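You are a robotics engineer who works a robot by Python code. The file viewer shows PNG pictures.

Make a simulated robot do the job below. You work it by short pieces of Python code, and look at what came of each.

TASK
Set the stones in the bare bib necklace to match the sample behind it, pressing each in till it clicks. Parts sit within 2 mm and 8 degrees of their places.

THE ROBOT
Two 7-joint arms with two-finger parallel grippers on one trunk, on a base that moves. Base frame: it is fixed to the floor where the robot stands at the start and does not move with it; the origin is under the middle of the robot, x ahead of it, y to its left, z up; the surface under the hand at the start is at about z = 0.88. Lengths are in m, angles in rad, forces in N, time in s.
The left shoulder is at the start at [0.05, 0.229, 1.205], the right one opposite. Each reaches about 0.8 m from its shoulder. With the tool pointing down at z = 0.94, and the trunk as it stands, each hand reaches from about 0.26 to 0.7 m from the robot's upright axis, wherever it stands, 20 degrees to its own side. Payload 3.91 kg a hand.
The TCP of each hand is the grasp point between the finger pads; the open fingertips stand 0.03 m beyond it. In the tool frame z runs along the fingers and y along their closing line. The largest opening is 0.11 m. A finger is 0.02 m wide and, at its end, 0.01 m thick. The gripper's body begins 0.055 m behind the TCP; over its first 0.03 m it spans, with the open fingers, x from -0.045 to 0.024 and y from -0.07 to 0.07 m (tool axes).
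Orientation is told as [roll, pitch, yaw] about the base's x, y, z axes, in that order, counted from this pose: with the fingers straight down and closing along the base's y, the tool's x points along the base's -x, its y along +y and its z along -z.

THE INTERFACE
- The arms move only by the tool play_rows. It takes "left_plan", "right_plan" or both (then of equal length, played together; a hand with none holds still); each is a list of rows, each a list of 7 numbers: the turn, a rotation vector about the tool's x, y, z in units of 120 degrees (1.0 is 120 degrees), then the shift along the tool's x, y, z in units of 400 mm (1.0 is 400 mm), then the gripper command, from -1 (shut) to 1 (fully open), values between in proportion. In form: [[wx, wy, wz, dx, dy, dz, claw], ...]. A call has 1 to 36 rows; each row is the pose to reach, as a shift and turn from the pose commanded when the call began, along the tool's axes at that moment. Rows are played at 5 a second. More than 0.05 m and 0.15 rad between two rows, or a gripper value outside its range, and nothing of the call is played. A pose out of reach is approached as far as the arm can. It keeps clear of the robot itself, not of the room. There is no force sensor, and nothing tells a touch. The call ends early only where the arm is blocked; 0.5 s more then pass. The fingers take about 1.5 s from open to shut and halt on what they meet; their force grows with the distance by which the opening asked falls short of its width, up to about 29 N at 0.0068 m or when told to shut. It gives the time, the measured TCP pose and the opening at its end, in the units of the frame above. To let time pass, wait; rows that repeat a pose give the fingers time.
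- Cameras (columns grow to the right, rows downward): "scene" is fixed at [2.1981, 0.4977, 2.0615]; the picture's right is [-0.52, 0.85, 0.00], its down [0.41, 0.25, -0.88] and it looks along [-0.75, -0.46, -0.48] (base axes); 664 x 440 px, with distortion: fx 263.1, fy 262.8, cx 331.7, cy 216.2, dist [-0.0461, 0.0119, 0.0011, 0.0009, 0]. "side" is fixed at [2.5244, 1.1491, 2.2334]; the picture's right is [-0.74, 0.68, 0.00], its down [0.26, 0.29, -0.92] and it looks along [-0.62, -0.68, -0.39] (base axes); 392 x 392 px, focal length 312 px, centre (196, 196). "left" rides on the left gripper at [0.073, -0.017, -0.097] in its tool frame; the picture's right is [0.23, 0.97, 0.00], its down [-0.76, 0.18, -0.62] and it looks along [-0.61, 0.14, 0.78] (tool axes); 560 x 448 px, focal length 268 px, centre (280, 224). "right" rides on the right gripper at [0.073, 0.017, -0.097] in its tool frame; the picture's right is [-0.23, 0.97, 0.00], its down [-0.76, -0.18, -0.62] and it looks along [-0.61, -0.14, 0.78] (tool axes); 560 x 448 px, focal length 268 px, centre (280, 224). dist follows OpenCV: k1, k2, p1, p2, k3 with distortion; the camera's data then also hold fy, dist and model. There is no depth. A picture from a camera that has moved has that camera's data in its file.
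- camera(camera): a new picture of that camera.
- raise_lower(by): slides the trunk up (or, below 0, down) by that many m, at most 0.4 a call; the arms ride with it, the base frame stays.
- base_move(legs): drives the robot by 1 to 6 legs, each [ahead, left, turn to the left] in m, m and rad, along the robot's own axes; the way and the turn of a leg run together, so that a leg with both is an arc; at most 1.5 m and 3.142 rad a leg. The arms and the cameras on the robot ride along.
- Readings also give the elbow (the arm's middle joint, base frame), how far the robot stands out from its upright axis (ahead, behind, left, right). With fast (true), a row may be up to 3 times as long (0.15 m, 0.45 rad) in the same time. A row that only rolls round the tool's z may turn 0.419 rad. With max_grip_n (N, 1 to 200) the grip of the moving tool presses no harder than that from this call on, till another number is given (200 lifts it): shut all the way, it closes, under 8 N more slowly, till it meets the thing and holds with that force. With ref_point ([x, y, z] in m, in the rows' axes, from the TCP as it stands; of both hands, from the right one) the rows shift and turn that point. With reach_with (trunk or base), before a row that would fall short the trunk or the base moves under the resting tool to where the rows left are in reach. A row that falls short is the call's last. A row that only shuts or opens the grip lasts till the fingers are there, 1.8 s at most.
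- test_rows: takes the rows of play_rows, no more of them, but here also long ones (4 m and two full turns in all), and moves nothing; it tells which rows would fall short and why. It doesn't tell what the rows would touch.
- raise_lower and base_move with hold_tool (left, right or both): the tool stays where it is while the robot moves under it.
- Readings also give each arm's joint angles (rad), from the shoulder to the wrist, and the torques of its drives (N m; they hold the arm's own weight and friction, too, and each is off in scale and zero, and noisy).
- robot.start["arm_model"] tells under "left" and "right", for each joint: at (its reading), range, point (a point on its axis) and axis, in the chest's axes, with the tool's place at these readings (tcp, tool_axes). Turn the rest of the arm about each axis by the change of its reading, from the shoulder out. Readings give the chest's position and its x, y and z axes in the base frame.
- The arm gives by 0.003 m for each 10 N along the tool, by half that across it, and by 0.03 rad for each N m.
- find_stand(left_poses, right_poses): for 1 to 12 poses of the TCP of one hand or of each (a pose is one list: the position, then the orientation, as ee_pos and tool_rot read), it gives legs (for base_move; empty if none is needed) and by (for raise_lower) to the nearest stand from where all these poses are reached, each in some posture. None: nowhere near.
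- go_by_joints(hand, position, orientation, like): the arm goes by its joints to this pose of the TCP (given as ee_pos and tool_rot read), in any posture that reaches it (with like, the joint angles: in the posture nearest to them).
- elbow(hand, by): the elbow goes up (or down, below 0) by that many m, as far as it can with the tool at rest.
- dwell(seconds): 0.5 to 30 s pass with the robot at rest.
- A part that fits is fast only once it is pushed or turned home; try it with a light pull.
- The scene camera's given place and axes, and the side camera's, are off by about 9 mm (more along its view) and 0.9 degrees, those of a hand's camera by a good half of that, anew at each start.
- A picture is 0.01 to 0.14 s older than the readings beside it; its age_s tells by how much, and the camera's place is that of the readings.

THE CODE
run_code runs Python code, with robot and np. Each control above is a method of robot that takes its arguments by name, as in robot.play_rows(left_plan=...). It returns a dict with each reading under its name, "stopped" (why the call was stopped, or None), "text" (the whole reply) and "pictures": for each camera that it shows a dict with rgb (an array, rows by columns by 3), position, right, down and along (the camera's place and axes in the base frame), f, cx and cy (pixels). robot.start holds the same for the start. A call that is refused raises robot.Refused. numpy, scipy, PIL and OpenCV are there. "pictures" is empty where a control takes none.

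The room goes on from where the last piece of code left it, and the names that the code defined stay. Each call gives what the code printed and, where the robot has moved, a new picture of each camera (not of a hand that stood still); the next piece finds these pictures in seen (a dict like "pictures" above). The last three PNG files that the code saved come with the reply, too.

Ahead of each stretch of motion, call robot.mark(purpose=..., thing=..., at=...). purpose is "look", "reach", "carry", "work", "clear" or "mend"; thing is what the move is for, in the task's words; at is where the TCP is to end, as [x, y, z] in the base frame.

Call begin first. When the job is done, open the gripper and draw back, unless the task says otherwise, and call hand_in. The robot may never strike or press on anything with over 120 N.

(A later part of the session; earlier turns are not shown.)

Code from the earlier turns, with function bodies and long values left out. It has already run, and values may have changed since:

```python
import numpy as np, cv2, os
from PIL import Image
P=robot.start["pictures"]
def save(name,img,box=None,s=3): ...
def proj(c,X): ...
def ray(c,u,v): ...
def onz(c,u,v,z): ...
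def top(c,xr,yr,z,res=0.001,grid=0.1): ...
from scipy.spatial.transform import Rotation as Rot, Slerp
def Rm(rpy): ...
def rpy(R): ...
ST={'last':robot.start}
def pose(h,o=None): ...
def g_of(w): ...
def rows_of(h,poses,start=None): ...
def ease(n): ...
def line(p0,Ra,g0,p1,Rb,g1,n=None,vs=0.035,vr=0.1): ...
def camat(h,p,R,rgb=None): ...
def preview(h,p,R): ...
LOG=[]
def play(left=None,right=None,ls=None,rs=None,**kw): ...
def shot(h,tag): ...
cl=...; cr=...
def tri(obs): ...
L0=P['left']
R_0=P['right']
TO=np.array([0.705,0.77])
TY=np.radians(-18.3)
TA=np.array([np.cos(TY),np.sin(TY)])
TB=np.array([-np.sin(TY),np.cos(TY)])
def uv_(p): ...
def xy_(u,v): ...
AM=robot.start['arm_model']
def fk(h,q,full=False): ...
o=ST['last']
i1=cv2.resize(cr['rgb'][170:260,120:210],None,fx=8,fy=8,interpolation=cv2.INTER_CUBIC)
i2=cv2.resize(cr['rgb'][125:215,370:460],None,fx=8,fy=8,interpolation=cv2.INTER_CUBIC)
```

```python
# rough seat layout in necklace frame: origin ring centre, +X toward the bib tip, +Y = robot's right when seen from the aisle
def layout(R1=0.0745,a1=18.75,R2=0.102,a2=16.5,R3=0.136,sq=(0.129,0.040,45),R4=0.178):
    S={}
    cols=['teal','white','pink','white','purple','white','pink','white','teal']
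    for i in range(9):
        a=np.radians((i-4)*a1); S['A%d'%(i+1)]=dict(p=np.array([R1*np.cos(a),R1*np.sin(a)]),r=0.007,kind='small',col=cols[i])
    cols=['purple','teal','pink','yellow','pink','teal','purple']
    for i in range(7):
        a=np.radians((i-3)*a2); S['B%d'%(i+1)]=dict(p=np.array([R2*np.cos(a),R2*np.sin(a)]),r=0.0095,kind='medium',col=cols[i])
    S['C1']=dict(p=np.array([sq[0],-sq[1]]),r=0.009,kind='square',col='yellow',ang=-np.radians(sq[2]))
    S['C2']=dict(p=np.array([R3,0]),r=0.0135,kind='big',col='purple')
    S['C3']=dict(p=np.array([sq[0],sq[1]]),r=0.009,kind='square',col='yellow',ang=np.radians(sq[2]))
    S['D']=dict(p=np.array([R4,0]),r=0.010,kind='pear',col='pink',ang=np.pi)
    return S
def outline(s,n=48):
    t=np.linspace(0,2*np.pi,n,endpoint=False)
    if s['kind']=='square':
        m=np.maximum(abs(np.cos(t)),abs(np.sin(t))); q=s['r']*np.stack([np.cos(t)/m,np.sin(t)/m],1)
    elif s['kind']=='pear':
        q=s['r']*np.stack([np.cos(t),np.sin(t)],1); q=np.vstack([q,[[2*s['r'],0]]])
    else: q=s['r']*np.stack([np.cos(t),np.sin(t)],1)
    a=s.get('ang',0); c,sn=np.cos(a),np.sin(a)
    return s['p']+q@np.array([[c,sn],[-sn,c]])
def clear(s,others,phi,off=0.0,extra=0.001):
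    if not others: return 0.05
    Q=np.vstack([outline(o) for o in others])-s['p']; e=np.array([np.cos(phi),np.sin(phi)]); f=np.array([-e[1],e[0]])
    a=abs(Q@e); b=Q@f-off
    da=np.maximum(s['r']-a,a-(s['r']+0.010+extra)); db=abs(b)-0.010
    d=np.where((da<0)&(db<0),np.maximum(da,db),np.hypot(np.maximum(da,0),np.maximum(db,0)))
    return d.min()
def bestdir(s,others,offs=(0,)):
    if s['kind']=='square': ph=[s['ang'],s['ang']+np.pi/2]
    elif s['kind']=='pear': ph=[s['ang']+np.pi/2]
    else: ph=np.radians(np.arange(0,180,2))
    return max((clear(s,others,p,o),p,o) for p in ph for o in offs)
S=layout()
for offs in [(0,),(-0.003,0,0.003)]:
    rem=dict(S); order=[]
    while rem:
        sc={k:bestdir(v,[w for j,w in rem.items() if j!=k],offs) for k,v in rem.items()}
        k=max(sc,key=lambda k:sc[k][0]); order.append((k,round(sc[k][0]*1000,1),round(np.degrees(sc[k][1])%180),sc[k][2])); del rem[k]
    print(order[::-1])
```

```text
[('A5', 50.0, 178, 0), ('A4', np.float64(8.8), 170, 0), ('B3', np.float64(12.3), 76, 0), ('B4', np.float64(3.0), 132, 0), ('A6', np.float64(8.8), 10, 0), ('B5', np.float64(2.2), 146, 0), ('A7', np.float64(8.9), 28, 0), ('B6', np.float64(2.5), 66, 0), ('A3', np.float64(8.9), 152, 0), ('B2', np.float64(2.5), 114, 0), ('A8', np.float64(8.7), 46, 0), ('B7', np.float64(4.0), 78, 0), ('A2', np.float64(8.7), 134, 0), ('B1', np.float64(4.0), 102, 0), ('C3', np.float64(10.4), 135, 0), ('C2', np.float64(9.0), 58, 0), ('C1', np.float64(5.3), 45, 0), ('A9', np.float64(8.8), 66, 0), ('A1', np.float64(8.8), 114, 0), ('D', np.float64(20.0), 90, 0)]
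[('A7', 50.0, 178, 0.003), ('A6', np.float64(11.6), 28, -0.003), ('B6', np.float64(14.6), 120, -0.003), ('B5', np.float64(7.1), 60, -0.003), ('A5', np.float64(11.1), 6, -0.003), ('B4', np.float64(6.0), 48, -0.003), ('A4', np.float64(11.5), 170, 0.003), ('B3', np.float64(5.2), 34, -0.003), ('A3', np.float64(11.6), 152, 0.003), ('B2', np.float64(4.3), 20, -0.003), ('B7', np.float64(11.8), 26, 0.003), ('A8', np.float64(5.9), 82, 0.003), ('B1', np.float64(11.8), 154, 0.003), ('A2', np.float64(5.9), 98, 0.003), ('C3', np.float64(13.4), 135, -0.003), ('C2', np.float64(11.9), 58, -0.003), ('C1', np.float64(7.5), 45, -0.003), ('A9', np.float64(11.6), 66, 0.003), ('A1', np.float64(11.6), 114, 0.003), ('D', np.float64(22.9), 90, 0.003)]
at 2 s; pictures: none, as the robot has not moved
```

```python
from scipy.optimize import least_squares
import random, functools
t0=np.array([0.073,0.017,-0.097]); 
print('nominal Q'); Qs=[]
for c,o in((P['right'],robot.start),(cr,LOG[0])):
    p,R=pose('right',o); Qs.append(R.T@np.stack([c['right'],c['down'],c['along']],1))
al=np.array([-0.6066,-0.1424,0.7822]); al/=np.linalg.norm(al); rt=np.cross([0,0,1.],-al); rt/=np.linalg.norm(rt); rt*=np.sign(rt[1]); Q0=np.stack([rt,np.cross(al,rt),al],1); print(Q0.round(4))
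tipuv=np.array([[120+434/8,170+146/8],[120+550/8,170+361/8],[370+117/8,125+131/8],[370+116/8,125+417/8]])-0.5
tipX=np.array([[0.01,-0.055,0.03],[-0.01,-0.055,0.03],[0.01,0.055,0.03],[-0.01,0.055,0.03]])
def ptool(m,X,cx=279.5,cy=223.5):
    Q=Q0@Rot.from_rotvec(m[3:6]).as_matrix(); d=(np.asarray(X)-(t0+m[:3]))@Q
    return np.stack([cx+267.7*d[...,0]/d[...,2],cy+267.7*d[...,1]/d[...,2]],-1)
print(ptool(np.zeros(6),tipX).round(1),tipuv.round(1))
r=least_squares(lambda m:np.r_[(ptool(m,tipX)-tipuv).ravel()/0.3,m[:3]/0.004,m[3:]/0.008],np.zeros(6)); print(r.x.round(4),(ptool(r.x,tipX)-tipuv).round(2))
names=list(S)
@functools.lru_cache(None)
def bd(k,oth): return bestdir(S[k],[S[j] for j in oth],(-0.002,0,0.002))
NB={k:[j for j in S if j!=k and np.linalg.norm(S[j]['p']-S[k]['p'])<0.052] for k in S}
def cost(o):
    c=0;done=set()
    for k in o:
        d=bd(k,tuple(j for j in NB[k] if j in done))[0]; c+=np.exp(-d/0.0015); done.add(k)
    return c
random.seed(1); best=None
for rep in range(3):
    o=[x[0] for x in order[::-1]]; c=cost(o)
    for it in range(4000):
        n=o[:]; k=n.pop(random.randrange(20)); n.insert(random.randrange(20),k); cn=cost(n)
        if cn<c or random.random()<np.exp((c-cn)/(0.02*(1-it/4000)+1e-4)): o,c=n,cn
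    done=set(); out=[]
    for k in o:
        d=bd(k,tuple(j for j in NB[k] if j in done)); done.add(k); out.append('%s %.1f'%(k,d[0]*1000))
    print(round(c,3),out)
```

```text
nominal Q
[[-0.2285 -0.7615 -0.6066]
 [ 0.9735 -0.1788 -0.1424]
 [ 0.     -0.6231  0.7822]]
[[178.6 190.4]
 [193.9 218.4]
 [383.6 146.6]
 [383.3 181.3]] [[173.8 187.8]
 [188.2 214.6]
 [384.1 140.9]
 [384.  176.6]]
[-0.0029  0.0004  0.003  -0.0092  0.0019  0.0028] [[-0.73 -1.01]
 [ 1.05  0.97]
 [ 0.03 -0.12]
 [-0.25  0.24]]
0.258 ['A5 50.0', 'A6 10.6', 'A7 10.7', 'A2 50.0', 'A8 10.6', 'B7 13.3', 'A4 10.6', 'B6 7.0', 'B5 6.1', 'A1 10.7', 'D 50.0', 'A9 10.7', 'B4 5.0', 'C2 18.0', 'C1 12.0', 'B3 4.2', 'C3 6.8', 'B1 16.3', 'B2 7.8', 'A3 3.3']
0.248 ['A5 50.0', 'A6 10.6', 'A7 10.7', 'A8 10.6', 'B7 13.3', 'A2 50.0', 'B1 16.3', 'B6 7.0', 'B5 6.1', 'A4 10.6', 'B4 5.0', 'C3 12.4', 'A1 10.7', 'C2 10.9', 'C1 12.0', 'D 21.9', 'A9 10.7', 'B3 4.2', 'B2 7.8', 'A3 3.3']
0.339 ['C1 50.0', 'A4 50.0', 'A5 10.6', 'A8 50.0', 'B3 11.8', 'B4 5.0', 'A6 10.6', 'A2 33.4', 'B1 16.3', 'B2 7.8', 'C2 10.9', 'B7 16.3', 'C3 12.0', 'B5 4.2', 'D 21.9', 'A1 10.7', 'A3 3.3', 'A9 10.7', 'B6 7.8', 'A7 3.3']
at 2 s; pictures: none, as the robot has not moved
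```

```python
def onu(c,px,py,u):
    d=ray(c,px,py); n=np.r_[TB,0]; t=(u-(c['position'][:2]-TO)@TB)/(d@n); X=c['position']+t*d; return np.r_[uv_(X),X[2]].round(3)
def onv(c,px,py,v):
    d=ray(c,px,py); n=np.r_[TA,0]; t=(v-(c['position'][:2]-TO)@TA)/(d@n); X=c['position']+t*d; return np.r_[uv_(X),X[2]].round(3)
br=uv_(onz(cl,827/2.8,33/2.8,0.882)); bl=uv_(onz(cl,1298/2.8,215/2.8,0.882)); print('small bottom',br,bl)
print('small top L',onu(cl,1070/2.8,772/2.8,bl[0]),'R',onu(cl,667/2.8,708/2.8,br[0]))
print('big bottom R (left cam)',uv_(onz(cl,353/2.8,313/2.8,0.882)),'(right cam)',uv_(onz(cr,1260/2.8,360/2.8,0.882)))
sc=P['scene']
def sp(x,y): return 295+x/6-0.4,195+y/6-0.4
for nm,q in dict(bigBL=(752,567),bigBackL=(636,665),bigBackR=(336,442),smBL=(916,488),smBackL=(820,570),tabNL=(1247,615),tabFR=(62,238),tabNR=(335,122)).items(): print(nm,uv_(onz(sc,*sp(*q),0.882)).round(3))
ubl=uv_(onz(sc,*sp(752,567),0.882))[0]; ubr=uv_(onz(sc,*sp(336,442),0.882))[0]; usl=uv_(onz(sc,*sp(916,488),0.882))[0]
print('big top L',onu(sc,*sp(703,435),ubl),'R',onu(sc,*sp(370,238),ubr))
print('small top L',onu(sc,*sp(872,385),usl),'R',onu(sc,*sp(675,286),usl-0.225))
for v in(0.2,0.22,0.24): print(v,onv(sc,*sp(872,385),v),onv(cl,1070/2.8,772/2.8,v))
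for v in(0.44,0.47,0.5): print(v,onv(sc,*sp(370,238),v),onv(sc,*sp(703,435),v))
```

```text
small bottom [-0.52743907  0.07112752] [-0.30155656  0.07527799]
small top L [-0.302  0.254  1.111] R [-0.527  0.309  1.102]
big bottom R (left cam) [-0.76653832  0.32203314] (right cam) [-0.76450838  0.31472897]
bigBL [-0.351  0.312]
bigBackL [-0.349  0.509]
bigBackR [-0.773  0.502]
smBL [-0.301  0.07 ]
smBackL [-0.302  0.262]
tabNL [ 0.016 -0.009]
tabFR [-1.325  0.493]
tabNR [-1.323 -0.024]
big top L [-0.351  0.464  1.14 ] R [-0.773  0.464  1.142]
small top L [-0.301  0.253  1.119] R [-0.526  0.257  1.117]
0.2 [-0.323  0.2    1.078] [-0.338  0.2    1.124]
0.22 [-0.315  0.22   1.094] [-0.325  0.22   1.119]
0.24 [-0.307  0.24   1.109] [-0.311  0.24   1.114]
0.44 [-0.796  0.44   1.121] [-0.364  0.44   1.119]
0.47 [-0.767  0.47   1.148] [-0.348  0.47   1.146]
0.5 [-0.739  0.5    1.174] [-0.331  0.5    1.172]
at 2 s; pictures: none, as the robot has not moved
```

```python
def Rz(a): c,s=np.cos(a),np.sin(a); return np.array([[c,-s,0],[s,c,0],[0,0,1.]])
def stand_now():
    return np.array(ST['last']['robot x, y, heading'],float)
RNG=np.array(AM['right']['range'])
def ik(p,R,st,q0,zc=1.2045,h='right',w_mid=0.0):
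    W=Rz(st[2]); pc=W.T@(np.array(p)-[st[0],st[1],zc]); Rc=W.T@R; q=np.array(q0,float)
    for it in range(80):
        pp,RR,pts,axs=fk(h,q,True)
        e=np.r_[pc-pp,0.3*Rot.from_matrix(Rc@RR.T).as_rotvec()]
        if np.linalg.norm(e)<1e-4: break
        J=np.vstack([np.cross(axs,pp-pts).T,0.3*axs.T])
        free=np.ones(7)
        for _ in range(3):
            Jf=J*free; dq=Jf.T@np.linalg.solve(Jf@Jf.T+1e-4*np.eye(6),e)
            bad=((q+dq<RNG[:,0]+0.03)&(dq<0))|((q+dq>RNG[:,1]-0.03)&(dq>0))
            if not bad.any(): break
            free[bad]=0
        q=q+dq*min(1,0.25/max(abs(dq).max(),1e-9))
    return q,np.linalg.norm(e),pts@W.T+[st[0],st[1],zc]
def slab(u0,u1,v0,v1,z1):
    o=np.r_[xy_(u0,v0),0.882]; e1=np.r_[TB,0]; d=np.r_[TA*(v1-v0),z1-0.882]; L=np.linalg.norm(d); return o,e1,d/L,u1-u0,L
SL=[slab(-0.53,-0.298,0.07,0.256,1.12),slab(-0.772,-0.348,0.313,0.466,1.145)]
def dslab(X):
    out=[]
    for o,e1,e2,a,b in SL:
        d=X-o; s=np.clip(d@e1,0,a); t=np.clip(d@e2,0,b); out.append(np.linalg.norm(d-s[:,None]*e1-t[:,None]*e2,axis=1))
    return np.min(out,0)
g=np.mgrid[-0.045:0.0241:8j,-0.07:0.0701:15j,-0.105:-0.0549:6j].reshape(3,-1).T
HP=np.vstack([g,np.mgrid[-0.01:0.011:2j,-0.03:0.031:3j,-0.055:0.031:9j].reshape(3,-1).T]); HR=np.zeros(len(HP))
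ex=np.array([[0.073,0.017,-0.097,0.025],[0.05,0.01,-0.105,0.025]]+[[0,0,-z,0.043] for z in np.arange(0.11,0.2,0.02)])
HP=np.vstack([HP,ex[:,:3]]); HR=np.r_[HR,ex[:,3]]
def hand_clear(p,R): return (dslab(p+HP@R.T)-HR).min()
def arm_clear(pts):
    X=np.vstack([np.linspace(pts[5],pts[3],12),np.linspace(pts[3],pts[1],8)]); return (dslab(X)-0.048).min()
def follow(poses,st,q):
    mc=1;ma=1;me=0
    for p,R,*_ in poses:
        q,e,pts=ik(p,R,st,q); mc=min(mc,hand_clear(np.array(p),R)); ma=min(ma,arm_clear(pts)); me=max(me,e)
    return q,me,mc,ma,pts
Tst=np.r_[xy_(-0.864,-0.32),0.8]; Nst=np.r_[xy_(-0.35,-0.42),1.0]; print(Tst,Nst)
q=np.array(ST['last']['right_joint angles']); p,R=pose('right')
for s in np.linspace(0,1,6)[1:]:
    q,e,pts=ik(p,R,Tst*s,q); print(q.round(2),round(e,4),pts[3].round(2))
for tgt,yw in [((0.682,-0.239),-0.32),((0.777,-0.37),-0.32),((0.815,-0.318),-0.32),((0.765,-0.148),-0.05),((0.70,-0.092),-0.32),((0.732,-0.11),-0.32),((0.835,-0.205),-0.32)]:
    L=line(p,R,0,np.r_[tgt,0.92],Rm([0,0,yw]),0); qq,me,mc,ma,pts=follow(L,Tst,q); print(tgt,qq.round(2),round(me,4),round(mc,3),round(ma,3),pts[3].round(2))
qT=follow(line(p,R,0,np.r_[0.682,-0.239,0.92],Rm([0,0,-0.32]),0),Tst,q)[0]
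def ride(p,R,a,b):
    W=Rz(b[2]-a[2]); return W@(p-[a[0],a[1],0])+[b[0],b[1],0],W@R
pcN=np.r_[xy_(-0.19,0.05),1.07]
for seat,yw in [((0.792,0.523),-1.3),((0.822,0.485),-0.65),((0.775,0.494),-1.0),((0.866,0.622),-3.1),((0.693,0.605),-0.32)]:
    RN=Rm([0,0,yw]); pT,RT=ride(pcN,RN,Nst,Tst)
    q1,me,mc,ma,_=follow(line(np.r_[0.682,-0.239,0.92],Rm([0,0,-0.32]),0,pT,RT,0),Tst,qT)
    q2,me2,mc2,ma2,pts=follow(line(pcN,RN,0,np.r_[seat,0.925],RN,0),Nst,q1)
    print(seat,uv_(pT).round(2),q1.round(2),round(me,4),round(mc,3),'|',q2.round(2),round(me2,4),round(mc2,3),round(ma2,3),pts[3].round(2))
```

```text
[0.12989437 0.05017397 0.8       ] [0.19634394 0.56957791 1.        ]
[-0.76  2.24  0.6   1.73 -1.41  0.98 -2.34] 0.0 [ 0.3  -0.42  1.34]
[-0.36  1.82  0.36  1.97 -1.63  1.23 -2.28] 0.0 [ 0.31 -0.45  1.28]
[ 0.57  2.08 -0.71  2.16 -1.52  1.02 -2.32] 0.0 [ 0.3  -0.42  1.33]
[ 0.79  2.43 -1.1   2.28 -1.43  0.85 -2.46] 0.0 [ 0.29 -0.38  1.37]
[ 1.23  2.43 -1.35  2.25 -1.6   1.19 -2.44] 0.0613 [ 0.34 -0.37  1.28]
(0.682, -0.239) [ 1.49  2.1  -1.84  1.84 -1.62  1.23 -2.28] 0.0335 0.125 0.185 [ 0.43 -0.37  1.21]
(0.777, -0.37) [ 1.62  1.89 -1.94  1.07 -1.42  1.28 -2.86] 0.0476 0.195 0.239 [ 0.49 -0.34  1.19]
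(0.815, -0.318) [ 1.51  1.73 -1.9   1.02 -1.35  1.25 -2.77] 0.0361 0.155 0.178 [ 0.53 -0.31  1.2 ]
(0.765, -0.148) [ 1.41  1.73 -1.74  1.61 -1.56  1.25 -2.42] 0.0333 0.003 0.071 [ 0.53 -0.31  1.21]
(0.7, -0.092) [ 1.4   1.76 -1.74  1.92 -1.66  1.25 -1.85] 0.0319 0.041 0.115 [ 0.52 -0.32  1.21]
(0.732, -0.11) [ 1.4   1.73 -1.73  1.78 -1.61  1.25 -1.97] 0.0337 0.017 0.088 [ 0.53 -0.31  1.21]
(0.835, -0.205) [ 1.42  1.6  -1.76  1.17 -1.43  1.26 -2.48] 0.0336 0.044 0.066 [ 0.56 -0.28  1.2 ]
(0.792, 0.523) [-0.8   0.17] [ 1.59  1.79 -1.37  2.27 -1.44  1.74 -0.36] 0.0 0.111 | [ 1.41  1.8  -1.73  1.9  -1.64  1.25 -0.74] 0.0 0.021 0.052 [0.65 0.28 1.21]
(0.822, 0.485) [-0.8   0.17] [ 1.58  1.79 -1.37  2.27 -1.43  1.74 -1.01] 0.0 0.107 | [ 1.42  1.85 -1.75  1.78 -1.6   1.25 -1.56] 0.0 0.0 0.019 [0.64 0.27 1.21]
(0.775, 0.494) [-0.8   0.17] [ 1.58  1.79 -1.37  2.27 -1.43  1.74 -0.66] 0.0 0.108 | [ 1.41  1.91 -1.76  1.97 -1.66  1.24 -1.07] 0.0 0.001 0.046 [0.62 0.26 1.21]
(0.866, 0.622) [-0.8   0.17] [ 1.6   1.79 -1.39  2.27 -1.44  1.74  1.44] 0.0001 0.115 | [ 1.39  1.42 -1.65  1.48 -1.57  1.31  1.02] 0.0 0.102 0.065 [0.71 0.38 1.19]
(0.693, 0.605) [-0.8   0.17] [ 1.58  1.79 -1.37  2.27 -1.43  1.74 -1.34] 0.0 0.107 | [ 1.35  1.64 -1.69  2.19 -1.76  1.29 -1.24] 0.0 0.083 0.114 [0.68 0.32 1.2 ]
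at 2 s; pictures: none, as the robot has not moved
```

```python
def ik(p,R,st,q0,zc=1.2045,h='right'):
    W=Rz(st[2]); pc=W.T@(np.array(p)-[st[0],st[1],zc]); Rc=W.T@R; q=np.array(q0,float)
    for it in range(100):
        pp,RR,pts,axs=fk(h,q,True)
        e=np.r_[pc-pp,0.3*Rot.from_matrix(Rc@RR.T).as_rotvec()]; ne=np.linalg.norm(e)
        if ne<2e-4: break
        J=np.vstack([np.cross(axs,pp-pts).T,0.3*axs.T]); free=np.ones(7); es=e*min(1,0.02/ne)
        for _ in range(3):
            Jf=J*free; dq=Jf.T@np.linalg.solve(Jf@Jf.T+3e-4*np.eye(6),es)
            bad=((q+dq<RNG[:,0]+0.02)&(dq<0))|((q+dq>RNG[:,1]-0.02)&(dq>0))
            if not bad.any(): break
            free[bad]=0
        q=q+dq
    return q,ne,pts@W.T+[st[0],st[1],zc]
def leg_to(tgt,cur=None):
    cur=stand_now() if cur is None else cur
    d=(Rz(cur[2]).T@np.r_[np.array(tgt[:2])-cur[:2],0])[:2]; th=tgt[2]-cur[2]
    if abs(th)>1e-6:
        V=np.array([[np.sin(th),-(1-np.cos(th))],[1-np.cos(th),np.sin(th)]])/th; d=np.linalg.solve(V,d)
    return [float(d[0]),float(d[1]),float(th)]
q=np.array(ST['last']['right_joint angles']); p,R=pose('right'); ok=True
for s in np.linspace(0,1,9)[1:]:
    q,e,pts=ik(p,R,Tst*s,q); print(q.round(2),round(e,4),pts[3].round(2)); ok&=e<0.002
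print(leg_to(Tst))
if ok:
    robot.mark(purpose='reach',thing='small pink stone',at=[float(x) for x in p])
    o=robot.base_move(legs=[leg_to(Tst)],hold_tool='right'); ST['last']=o; LOG.append(o); print(o['text']); print(o['pictures'].keys())
    c1=shot('right','tray1'); print({k:v for k,v in c1.items() if k not in('rgb','o')})
```

```text
[-0.86  2.36  0.68  1.63 -1.35  0.96 -2.38] 0.0001 [ 0.29 -0.41  1.34]
[-0.69  2.15  0.56  1.8  -1.46  1.02 -2.31] 0.0001 [ 0.3  -0.43  1.33]
[-0.44  1.88  0.41  1.94 -1.6   1.18 -2.28] 0.0 [ 0.31 -0.45  1.29]
[-0.14  1.36  0.45  2.07 -1.88  1.68 -2.38] 0.0 [ 0.33 -0.44  1.15]
[-0.28  1.07  0.82  2.18 -2.02  1.96 -2.51] 0.0 [ 0.35 -0.4   1.07]
[-0.58  0.94  1.19  2.26 -1.97  1.98 -2.56] 0.0 [ 0.35 -0.39  1.06]
[-0.78  0.78  1.48  2.32 -1.91  1.98 -2.63] 0.0 [ 0.34 -0.37  1.06]
[-0.9   0.59  1.68  2.35 -1.86  1.98 -2.73] 0.0 [ 0.33 -0.34  1.05]
[0.14237616488726448, -0.005954824762224536, 0.798]
t: 5.5
left_ee_pos: [0.4735, 0.4275, 1.1605]
left_tool_rot: [-0.001, -0.549, 0.054]
left_grip_width: 0.1101
left_joint angles: [1.988, 1.051, -1.721, 1.822, -1.59, 1.246, -2.608]
left_joint torques: [11.78, -4.11, 6.22, -1.46, -0.36, -0.2, 0.09]
left_elbow: [0.1002, 0.5348, 1.2704]
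right_ee_pos: [0.5977, -0.2512, 1.0735]
right_tool_rot: [-0.003, -0.362, -0.002]
right_grip_width: 0.11
right_joint angles: [-0.386, 1.85, 0.384, 2.002, -1.628, 1.222, -2.229]
right_joint torques: [6.84, 7.73, 8.03, -2.52, -0.24, -0.15, -0.03]
right_elbow: [0.317, -0.4607, 1.2828]
trunk travel left (down, up): [-0.424, 0.079]
robot x, y, heading: [0.0586, 0.009, 0.319]
stands out: [0.568, 0.295, 0.553, 0.594]
chest position: [0.056, 0.0062, 1.2049]
chest axes: [[0.9494, 0.314, 0.0003], [-0.314, 0.9494, 0.0003], [-0.0002, -0.0004, 1.0]]
cut short: leg 1
dict_keys([])
{'position': array([ 0.4961, -0.2348,  1.1387]), 'right': array([0.2155, 0.9734, 0.0776]), 'down': array([ 0.4927, -0.177 ,  0.852 ]), 'along': array([ 0.8431, -0.1454, -0.5178]), 'f': 267.7, 'cx': 280.0, 'cy': 224.0, 'age_s': 0.038, 'tag': 'tray1', 'h': 'right'}
at 6 s; pictures: scene, left, side
```

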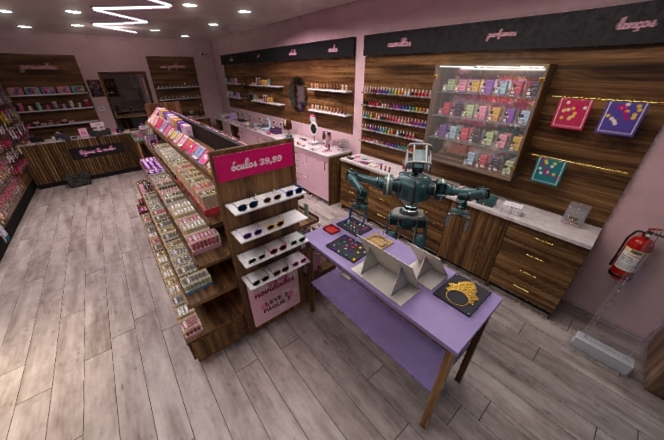

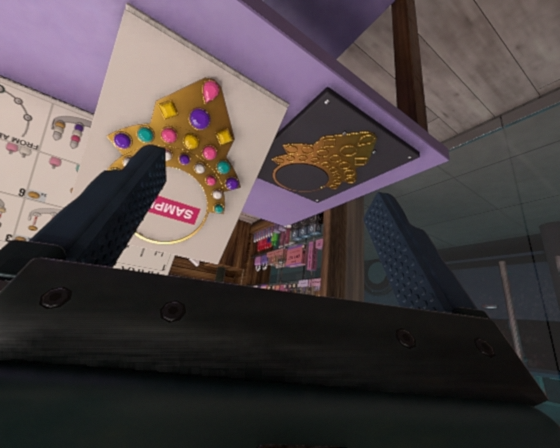

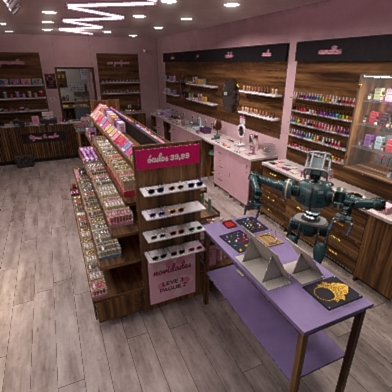

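```python
from scipy.ndimage import map_coordinates, gaussian_filter
from scipy.spatial import ConvexHull
cl2=seen['left']
save('a.png',cl2['rgb'][::-1,::-1],(160,200,480,400),5)
MNT=np.array([-0.0029,0.0004,0.003,-0.0092,0.0019,0.0028])
def tool_of(c):
    M=np.stack([c['right'],c['down'],c['along']],1); U,_,Vt=np.linalg.svd(M); R=U@Vt@Q0.T
    return c['position']-R@t0,R
def pw(c,X,m=None):
    m=MNT if m is None else m
    if 'tp' not in c: c['tp'],c['tR']=tool_of(c)
    return ptool(m,(np.asarray(X)-c['tp'])@c['tR'])
def cam_true(c,m=None):
    m=MNT if m is None else m
    p,R=tool_of(c); M=R@Q0@Rot.from_rotvec(m[3:6]).as_matrix()
    return dict(position=p+R@(t0+m[:3]),right=M[:,0],down=M[:,1],along=M[:,2],f=267.7,cx=279.5,cy=223.5,rgb=c['rgb'])
GEO=dict(small=[0.007,0.007,0.003],medium=[0.0095,0.007,0.004],big=[0.0135,0.007,0.005],square=[0.009,0.007,0.004],pear=[0.010,0.007,0.004,0.020])
def shape2d(kind,g,n=40):
    t=np.linspace(0,2*np.pi,n,endpoint=False); r=g[0]
    if kind=='square': return r*np.array([[1,1],[-1,1],[-1,-1],[1,-1.]])
    q=r*np.stack([np.cos(t),np.sin(t)],1)
    if kind=='pear': q=np.vstack([q,[[g[3],0]]])
    return q
def stone_pts(kind,x,y,z,ang,g=None):
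    g=GEO[kind] if g is None else g; q=shape2d(kind,g); c,s=np.cos(ang),np.sin(ang); W=np.array([[c,s],[-s,c]])
    cen=np.array([0.003,0]) if kind=='pear' else np.zeros(2)
    return np.vstack([np.c_[((q-cen)*k+cen)@W+[x,y],np.full(len(q),z+h)] for k,h in((1,0),(1,g[1]),(0.55,g[1]+g[2]))])
def sil(uv,n=48):
    H=uv[ConvexHull(uv).vertices]; H=np.vstack([H,H[:1]]); d=np.diff(H,axis=0); L=np.linalg.norm(d,axis=1); cs=np.r_[0,np.cumsum(L)]
    s=(np.arange(n)+0.5)/n*cs[-1]; i=np.searchsorted(cs,s)-1; pts=H[i]+d[i]*((s-cs[i])/L[i])[:,None]
    return pts,np.stack([d[i,1],-d[i,0]],1)/L[i][:,None]
def sdist(uv,E):
    eq=ConvexHull(uv).equations; return (E@eq[:,:2].T+eq[:,2]).max(1)
def edges(c,pts,nr,w=2.5):
    if 'sm' not in c: c['sm']=gaussian_filter(255*(c['rgb']/255.)**0.8,(0.5,0.5,0))
    s=np.arange(-w-0.5,w+0.51,0.125); XY=pts[:,None]+nr[:,None]*s[None,:,None]
    V=np.stack([map_coordinates(c['sm'][...,k],[XY[...,1],XY[...,0]],order=3 if False else 1,mode='nearest') for k in range(3)],-1)
    G=np.linalg.norm(V[:,8:]-V[:,:-8],axis=2); ss=s[4:-4]
    i=(G*np.exp(-0.5*(ss/(w*0.8))**2)).argmax(1); off=[]
    for k in range(len(pts)):
        m=abs(ss-ss[i[k]])<=0.9; ww=np.maximum(G[k]-0.6*G[k,m].max(),0)*m; off.append((ww*ss).sum()/max(ww.sum(),1e-9))
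    return pts+nr*np.array(off)[:,None],G[np.arange(len(pts)),i]
TRAY={'yM':('medium','yellow',0.843,-0.139),'tM1':('medium','teal',0.830,-0.206),'wS1':('small','white',0.818,-0.277),'pM1':('medium','purple',0.813,-0.318),
'wS2':('small','white',0.775,-0.341),'pS':('small','purple',0.777,-0.370),'sq1':('square','yellow',0.762,-0.150),'pM2':('medium','purple',0.770,-0.208),'wS3':('small','white',0.764,-0.248),
'tS1':('small','teal',0.740,-0.321),'wS4':('small','white',0.731,-0.111),'rM':('medium','red',0.723,-0.211),'kM1':('medium','pink',0.728,-0.261),'kS1':('small','pink',0.700,-0.093),
'gS':('small','green',0.701,-0.121),'sq2':('square','yellow',0.701,-0.161),'kM2':('medium','pink',0.689,-0.205),'kS2':('small','pink',0.682,-0.239),'tM2':('medium','teal',0.696,-0.297),
'rS':('small','red',0.695,-0.332),'tS2':('small','teal',0.646,-0.228),'pear':('pear','pink',0.645,-0.275),'big':('big','purple',0.657,-0.326)}
ZT=0.884
STN={}
for k,(kind,col,x,y) in TRAY.items():
    uvp=proj(cr,[x,y,0.888]); X=onz(cam_true(cr),*uvp,ZT+0.002)
    STN[k]=dict(kind=kind,col=col,x=X[0],y=X[1],ang={'sq1':0.0,'sq2':-0.42,'pear':0.55}.get(k,0.0))
def fit_stone(c,s,z,its=(4,3,2,2),drop=None):
    v=np.array([s['x'],s['y'],s['ang']]); rot=s['kind'] in('square','pear')
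    for w in its:
        pts,nr=sil(pw(c,stone_pts(s['kind'],v[0],v[1],z,v[2]))); E,G=edges(c,pts,nr,w)
        if drop is not None: k=~drop(E); E=E[k]
        r=least_squares(lambda a:np.r_[sdist(pw(c,stone_pts(s['kind'],a[0]/1000,a[1]/1000,z,a[2]/30)),E),(0.01 if rot else 1)*(a[2]-v[2]*30)],v*[1000,1000,30],loss='soft_l1',f_scale=0.4,diff_step=None)
        v=r.x/[1000,1000,30]
    return v,E,np.sqrt(np.mean(r.fun**2))
def draw(c,uvs,box,s,name=None,gam=1.0,dots=None):
    x0,y0,x1,y1=box; im=cv2.resize((255*(c['rgb'][y0:y1,x0:x1]/255.)**gam).astype(np.uint8),None,fx=s,fy=s,interpolation=cv2.INTER_CUBIC)
    for u in uvs:
        q=((np.asarray(u)-[x0,y0]+0.5)*s-0.5); cv2.polylines(im,[np.round(q*8).astype(np.int32)],True,(0,255,0),1,cv2.LINE_AA,3)
    for u in (dots if dots is not None else []):
        q=((np.asarray(u)-[x0,y0]+0.5)*s-0.5); cv2.circle(im,tuple(int(round(a)) for a in q),1,(255,255,0),-1)
    if name: Image.fromarray(im).save(name)
    return im
D=[];U=[]
for k,s in STN.items():
    v,E,e=fit_stone(cr,s,ZT); s['x'],s['y'],s['ang']=v
    v2,E2,e2=fit_stone(c1,s,ZT,(2,2)); D.append(v2-v); U.append(sil(pw(cr,stone_pts(s['kind'],v[0],v[1],ZT,v[2])))[0])
    print(k,v.round(4),round(e,2),((v2-v)*1000).round(1)[:2])
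print(np.median(D,0)*1000)
draw(cr,U,(185,60,455,210),6,'b.png');
```

```text
yM [ 0.8595 -0.1363  0.0009] 0.2 [0.1 0.4]
tM1 [ 8.464e-01 -2.041e-01 -6.000e-04] 0.31 [0.1 0.5]
wS1 [ 8.340e-01 -2.764e-01 -2.000e-04] 0.14 [0.1 0.7]
pM1 [ 0.8303 -0.3182  0.0028] 0.93 [-0.5  1. ]
wS2 [ 0.7889 -0.3417  0.0024] 0.48 [0.5 1.1]
pS [ 0.7906 -0.3708 -0.0012] 0.25 [0.4 0.9]
sq1 [ 0.7748 -0.147   0.0734] 0.53 [0.3 0.4]
pM2 [ 7.834e-01 -2.062e-01  5.000e-04] 0.23 [0.3 0.4]
wS3 [ 7.784e-01 -2.476e-01 -3.000e-04] 0.28 [0.6 0.5]
tS1 [ 0.752  -0.3217  0.0015] 0.33 [0.2 0.8]
wS4 [ 7.435e-01 -1.071e-01  4.000e-04] 0.18 [0.2 0.1]
rM [ 0.7347 -0.2095 -0.0017] 0.48 [0.4 0.4]
kM1 [ 7.402e-01 -2.604e-01 -6.000e-04] 0.54 [0.4 0.5]
kS1 [ 7.109e-01 -8.940e-02  5.000e-04] 0.2 [0.3 0.2]
gS [ 0.7121 -0.1178 -0.002 ] 0.27 [0.3 0.2]
sq2 [ 0.7117 -0.1588 -0.3341] 0.7 [0.3 0.2]
kM2 [ 0.6992 -0.2043  0.0007] 0.57 [0.6 0.3]
kS2 [ 0.6915 -0.238   0.0092] 0.38 [0.6 0.3]
tM2 [ 7.064e-01 -2.964e-01 -3.000e-04] 0.49 [0.6 0.7]
rS [ 0.7051 -0.3318 -0.0018] 0.31 [0.6 0.7]
tS2 [ 0.6547 -0.227   0.0039] 0.4 [0.4 0.3]
pear [ 0.6551 -0.2733  0.5626] 1.11 [1.  0.3]
big [ 0.6656 -0.3249 -0.0119] 0.72 [0.8 0.4]
[ 0.3709845   0.43600961 -0.13609188]
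at 6 s; pictures: a.png, b.png
```

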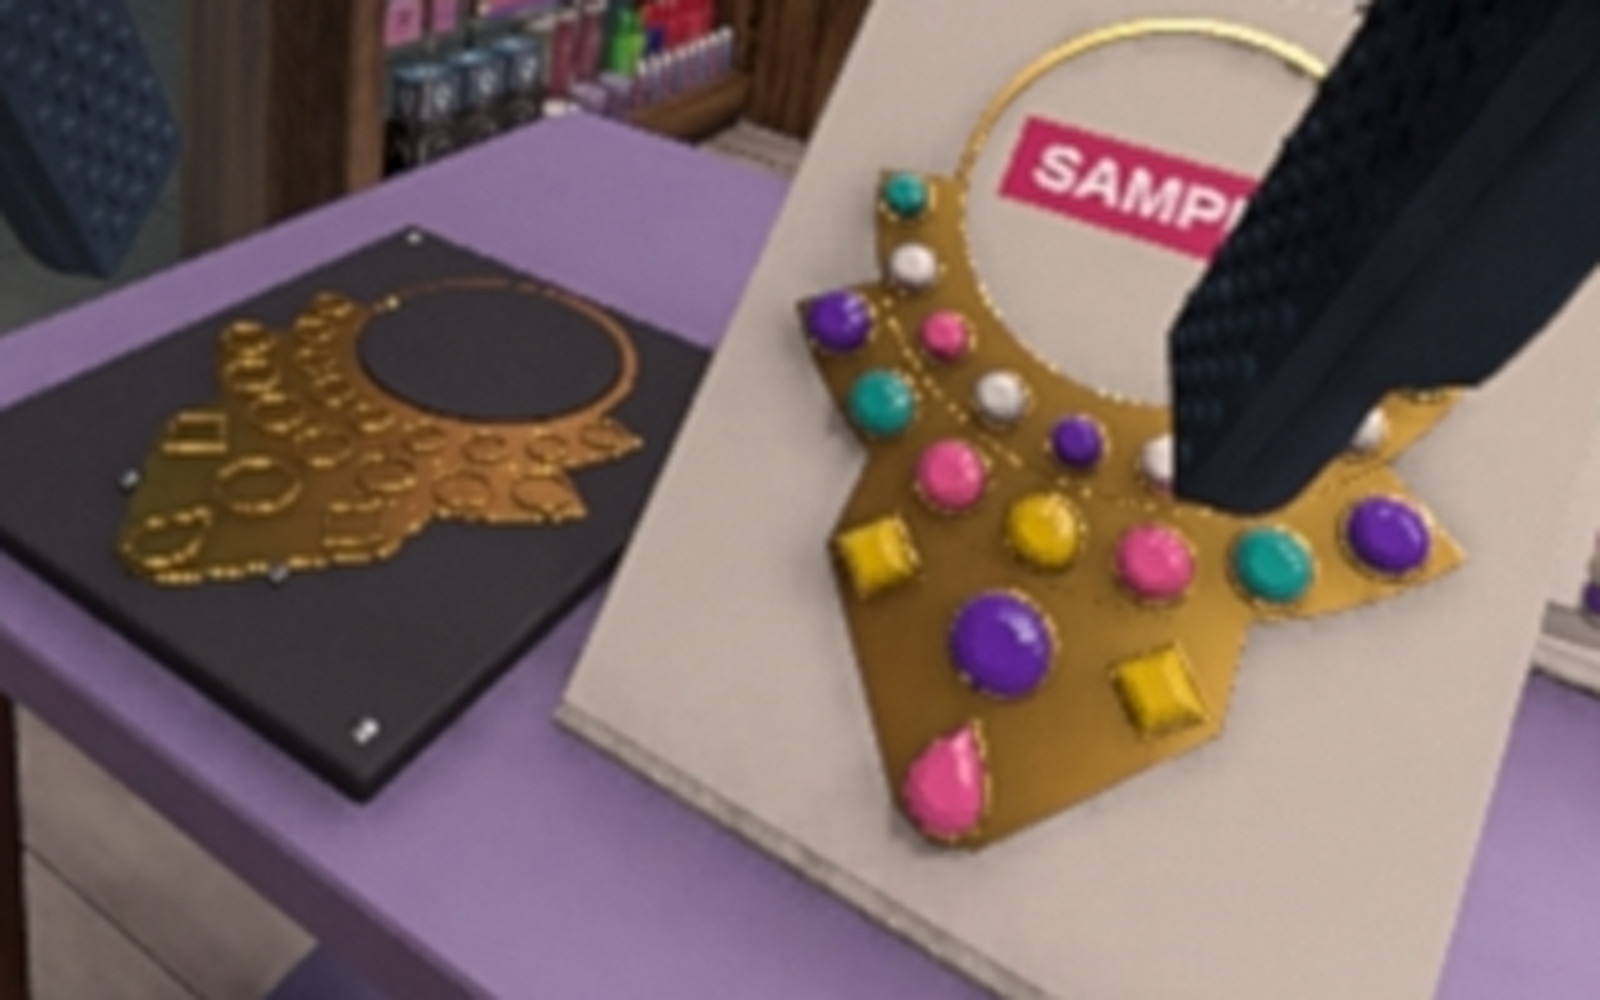

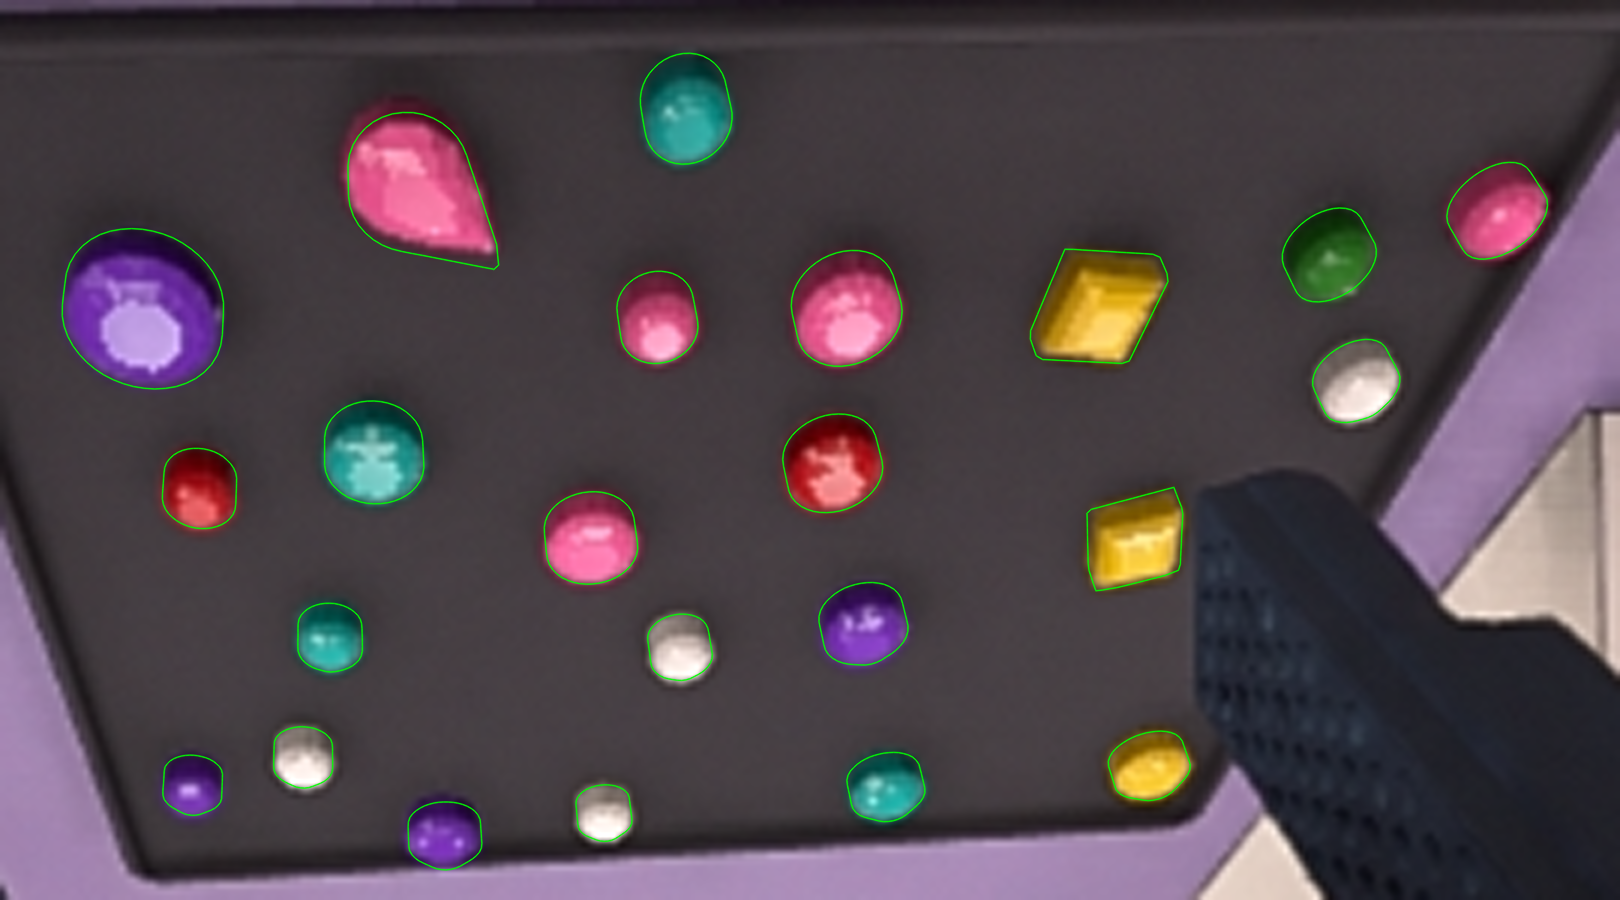

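```python
def stand_now():
    o=ST['last']; a=np.array(o['chest axes']); return np.array([o['chest position'][0],o['chest position'][1],np.arctan2(a[0,1],a[0,0])])
def swivel(pts):
    s,e,w=pts[1],pts[3],pts[5]; n=(w-s)/np.linalg.norm(w-s); up=np.array([0,0,1.])-n*n[2]; up/=np.linalg.norm(up); rt=np.cross(n,up)
    return np.degrees(np.arctan2((e-s)@rt,(e-s)@up))
def ik_sw(p,R,st,sw,q0,zc=1.2045):
    W=Rz(st[2]); pc=W.T@(np.array(p)-[st[0],st[1],zc]); Rc=W.T@R
    def f(q):
        pp,RR,pts,_=fk('right',q,True); return np.r_[pc-pp,0.3*Rot.from_matrix(Rc@RR.T).as_rotvec(),0.001*(swivel(pts)-sw)]
    r=least_squares(f,np.clip(q0,RNG[:,0]+0.01,RNG[:,1]-0.01),bounds=(RNG[:,0],RNG[:,1])); return r.x,np.linalg.norm(r.fun)
st=stand_now(); q=np.array(ST['last']['right_joint angles']); print(st,swivel(fk('right',q,True)[2]))
s=STN['kS2']; ph=np.array([s['x']-0.002,s['y']+0.005,0.99]); Rh=Rm([0,0,-1.3])
print(robot.test_rows(right_plan=rows_of('right',line(*pose('right'),1,ph,Rh,1)))['text'])
for sw in(30,45,60,75):
    qb,e=ik_sw(ph,Rh,st,sw,[2.0,0.9,-2.1,1.2,-1.2,1.4,-1.2]); print(sw,qb.round(2),round(e,4))
    pth=[fk('right',q+(qb-q)*t) for t in np.linspace(0,1,9)]
    print('  ',[ (Rz(st[2])@a+[st[0],st[1],1.2045]).round(2).tolist() for a,b in pth], min(hand_clear(Rz(st[2])@a+[st[0],st[1],1.2045],Rz(st[2])@b) for a,b in pth))
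```

```text
[0.056      0.0062     0.31941042] 77.1540290732153
every row is in reach
30 [ 2.06  0.81 -2.57  1.24 -1.    1.15 -1.39] 0.0204
   [[0.6, -0.25, 1.07], [0.59, -0.3, 1.04], [0.58, -0.3, 0.99], [0.58, -0.27, 0.94], [0.58, -0.23, 0.91], [0.59, -0.19, 0.89], [0.61, -0.17, 0.9], [0.64, -0.18, 0.92], [0.69, -0.23, 0.99]] 0.11799115004115777
45 [ 2.07  0.82 -2.57  1.26 -1.01  1.14 -1.38] 0.0057
   [[0.6, -0.25, 1.07], [0.59, -0.3, 1.04], [0.58, -0.3, 0.99], [0.58, -0.27, 0.94], [0.58, -0.23, 0.91], [0.59, -0.19, 0.9], [0.61, -0.17, 0.9], [0.64, -0.18, 0.93], [0.69, -0.23, 0.99]] 0.12010703250795383
60 [ 1.98  0.9  -2.37  1.26 -1.17  1.23 -1.33] 0.0
   [[0.6, -0.25, 1.07], [0.59, -0.3, 1.04], [0.59, -0.31, 1.0], [0.59, -0.29, 0.96], [0.59, -0.26, 0.93], [0.6, -0.22, 0.91], [0.62, -0.2, 0.91], [0.65, -0.2, 0.94], [0.69, -0.23, 0.99]] 0.12883797481803708
75 [ 1.77  0.98 -1.98  1.26 -1.39  1.38 -1.28] 0.0
   [[0.6, -0.25, 1.07], [0.6, -0.3, 1.05], [0.6, -0.33, 1.02], [0.6, -0.32, 0.98], [0.61, -0.3, 0.95], [0.62, -0.27, 0.93], [0.64, -0.24, 0.93], [0.66, -0.22, 0.95], [0.69, -0.23, 0.99]] 0.13721949974115472
at 6 s; pictures: scene, side
```

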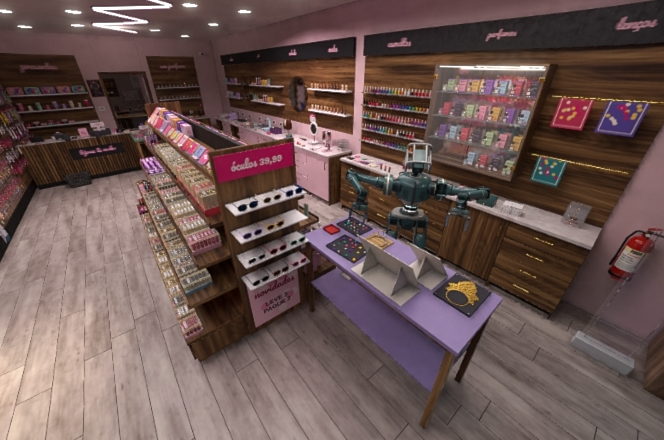

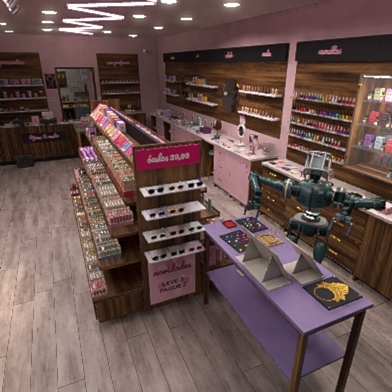

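```python
def info(o=None):
    o=o or ST['last']; q=o['right_joint angles']
    print('t',o['t'],'tcp',o['right_ee_pos'],'rot',o['right_tool_rot'],'w',o['right_grip_width'],'q',q,'elb',o['right_elbow'],'sw %.0f'%swivel(fk('right',q,True)[2]),'st',stand_now().round(3),'zc',o['chest position'][2])
robot.mark(purpose='reach',thing='small pink stone',at=[float(s['x']),float(s['y']),0.918])
L=line(*pose('right'),1,ph,Rh,g_of(0.03),n=12)
print(follow(L,st,q)[0].round(2))
o=play(right=L); info()
c2=shot('right','tray2'); print(tool_of(c2)[0].round(4),rpy(tool_of(c2)[1]).round(4),ph)
U=[sil(pw(c2,stone_pts(s_['kind'],s_['x'],s_['y'],ZT,s_['ang'])))[0] for s_ in STN.values()]
draw(c2,U,(0,0,560,300),3,'a.png');
```

```text
[-1.07  2.32  0.58  1.26 -1.02  1.14 -1.38]
t 8.4 tcp [0.6903, -0.2337, 0.9906] rot [0.0, 0.002, -1.305] w 0.0297 q [-1.059, 2.328, 0.557, 1.257, -0.997, 1.133, -1.384] elb [0.4335, -0.3359, 1.2978] sw 50 st [0.056 0.006 0.32 ] zc 1.2049
[ 0.6906 -0.2338  0.9909] [-3.0000e-04  1.3000e-03 -1.3037e+00] [ 0.68954015 -0.23297292  0.99      ]
at 8 s; pictures: scene, right, side, a.png
```

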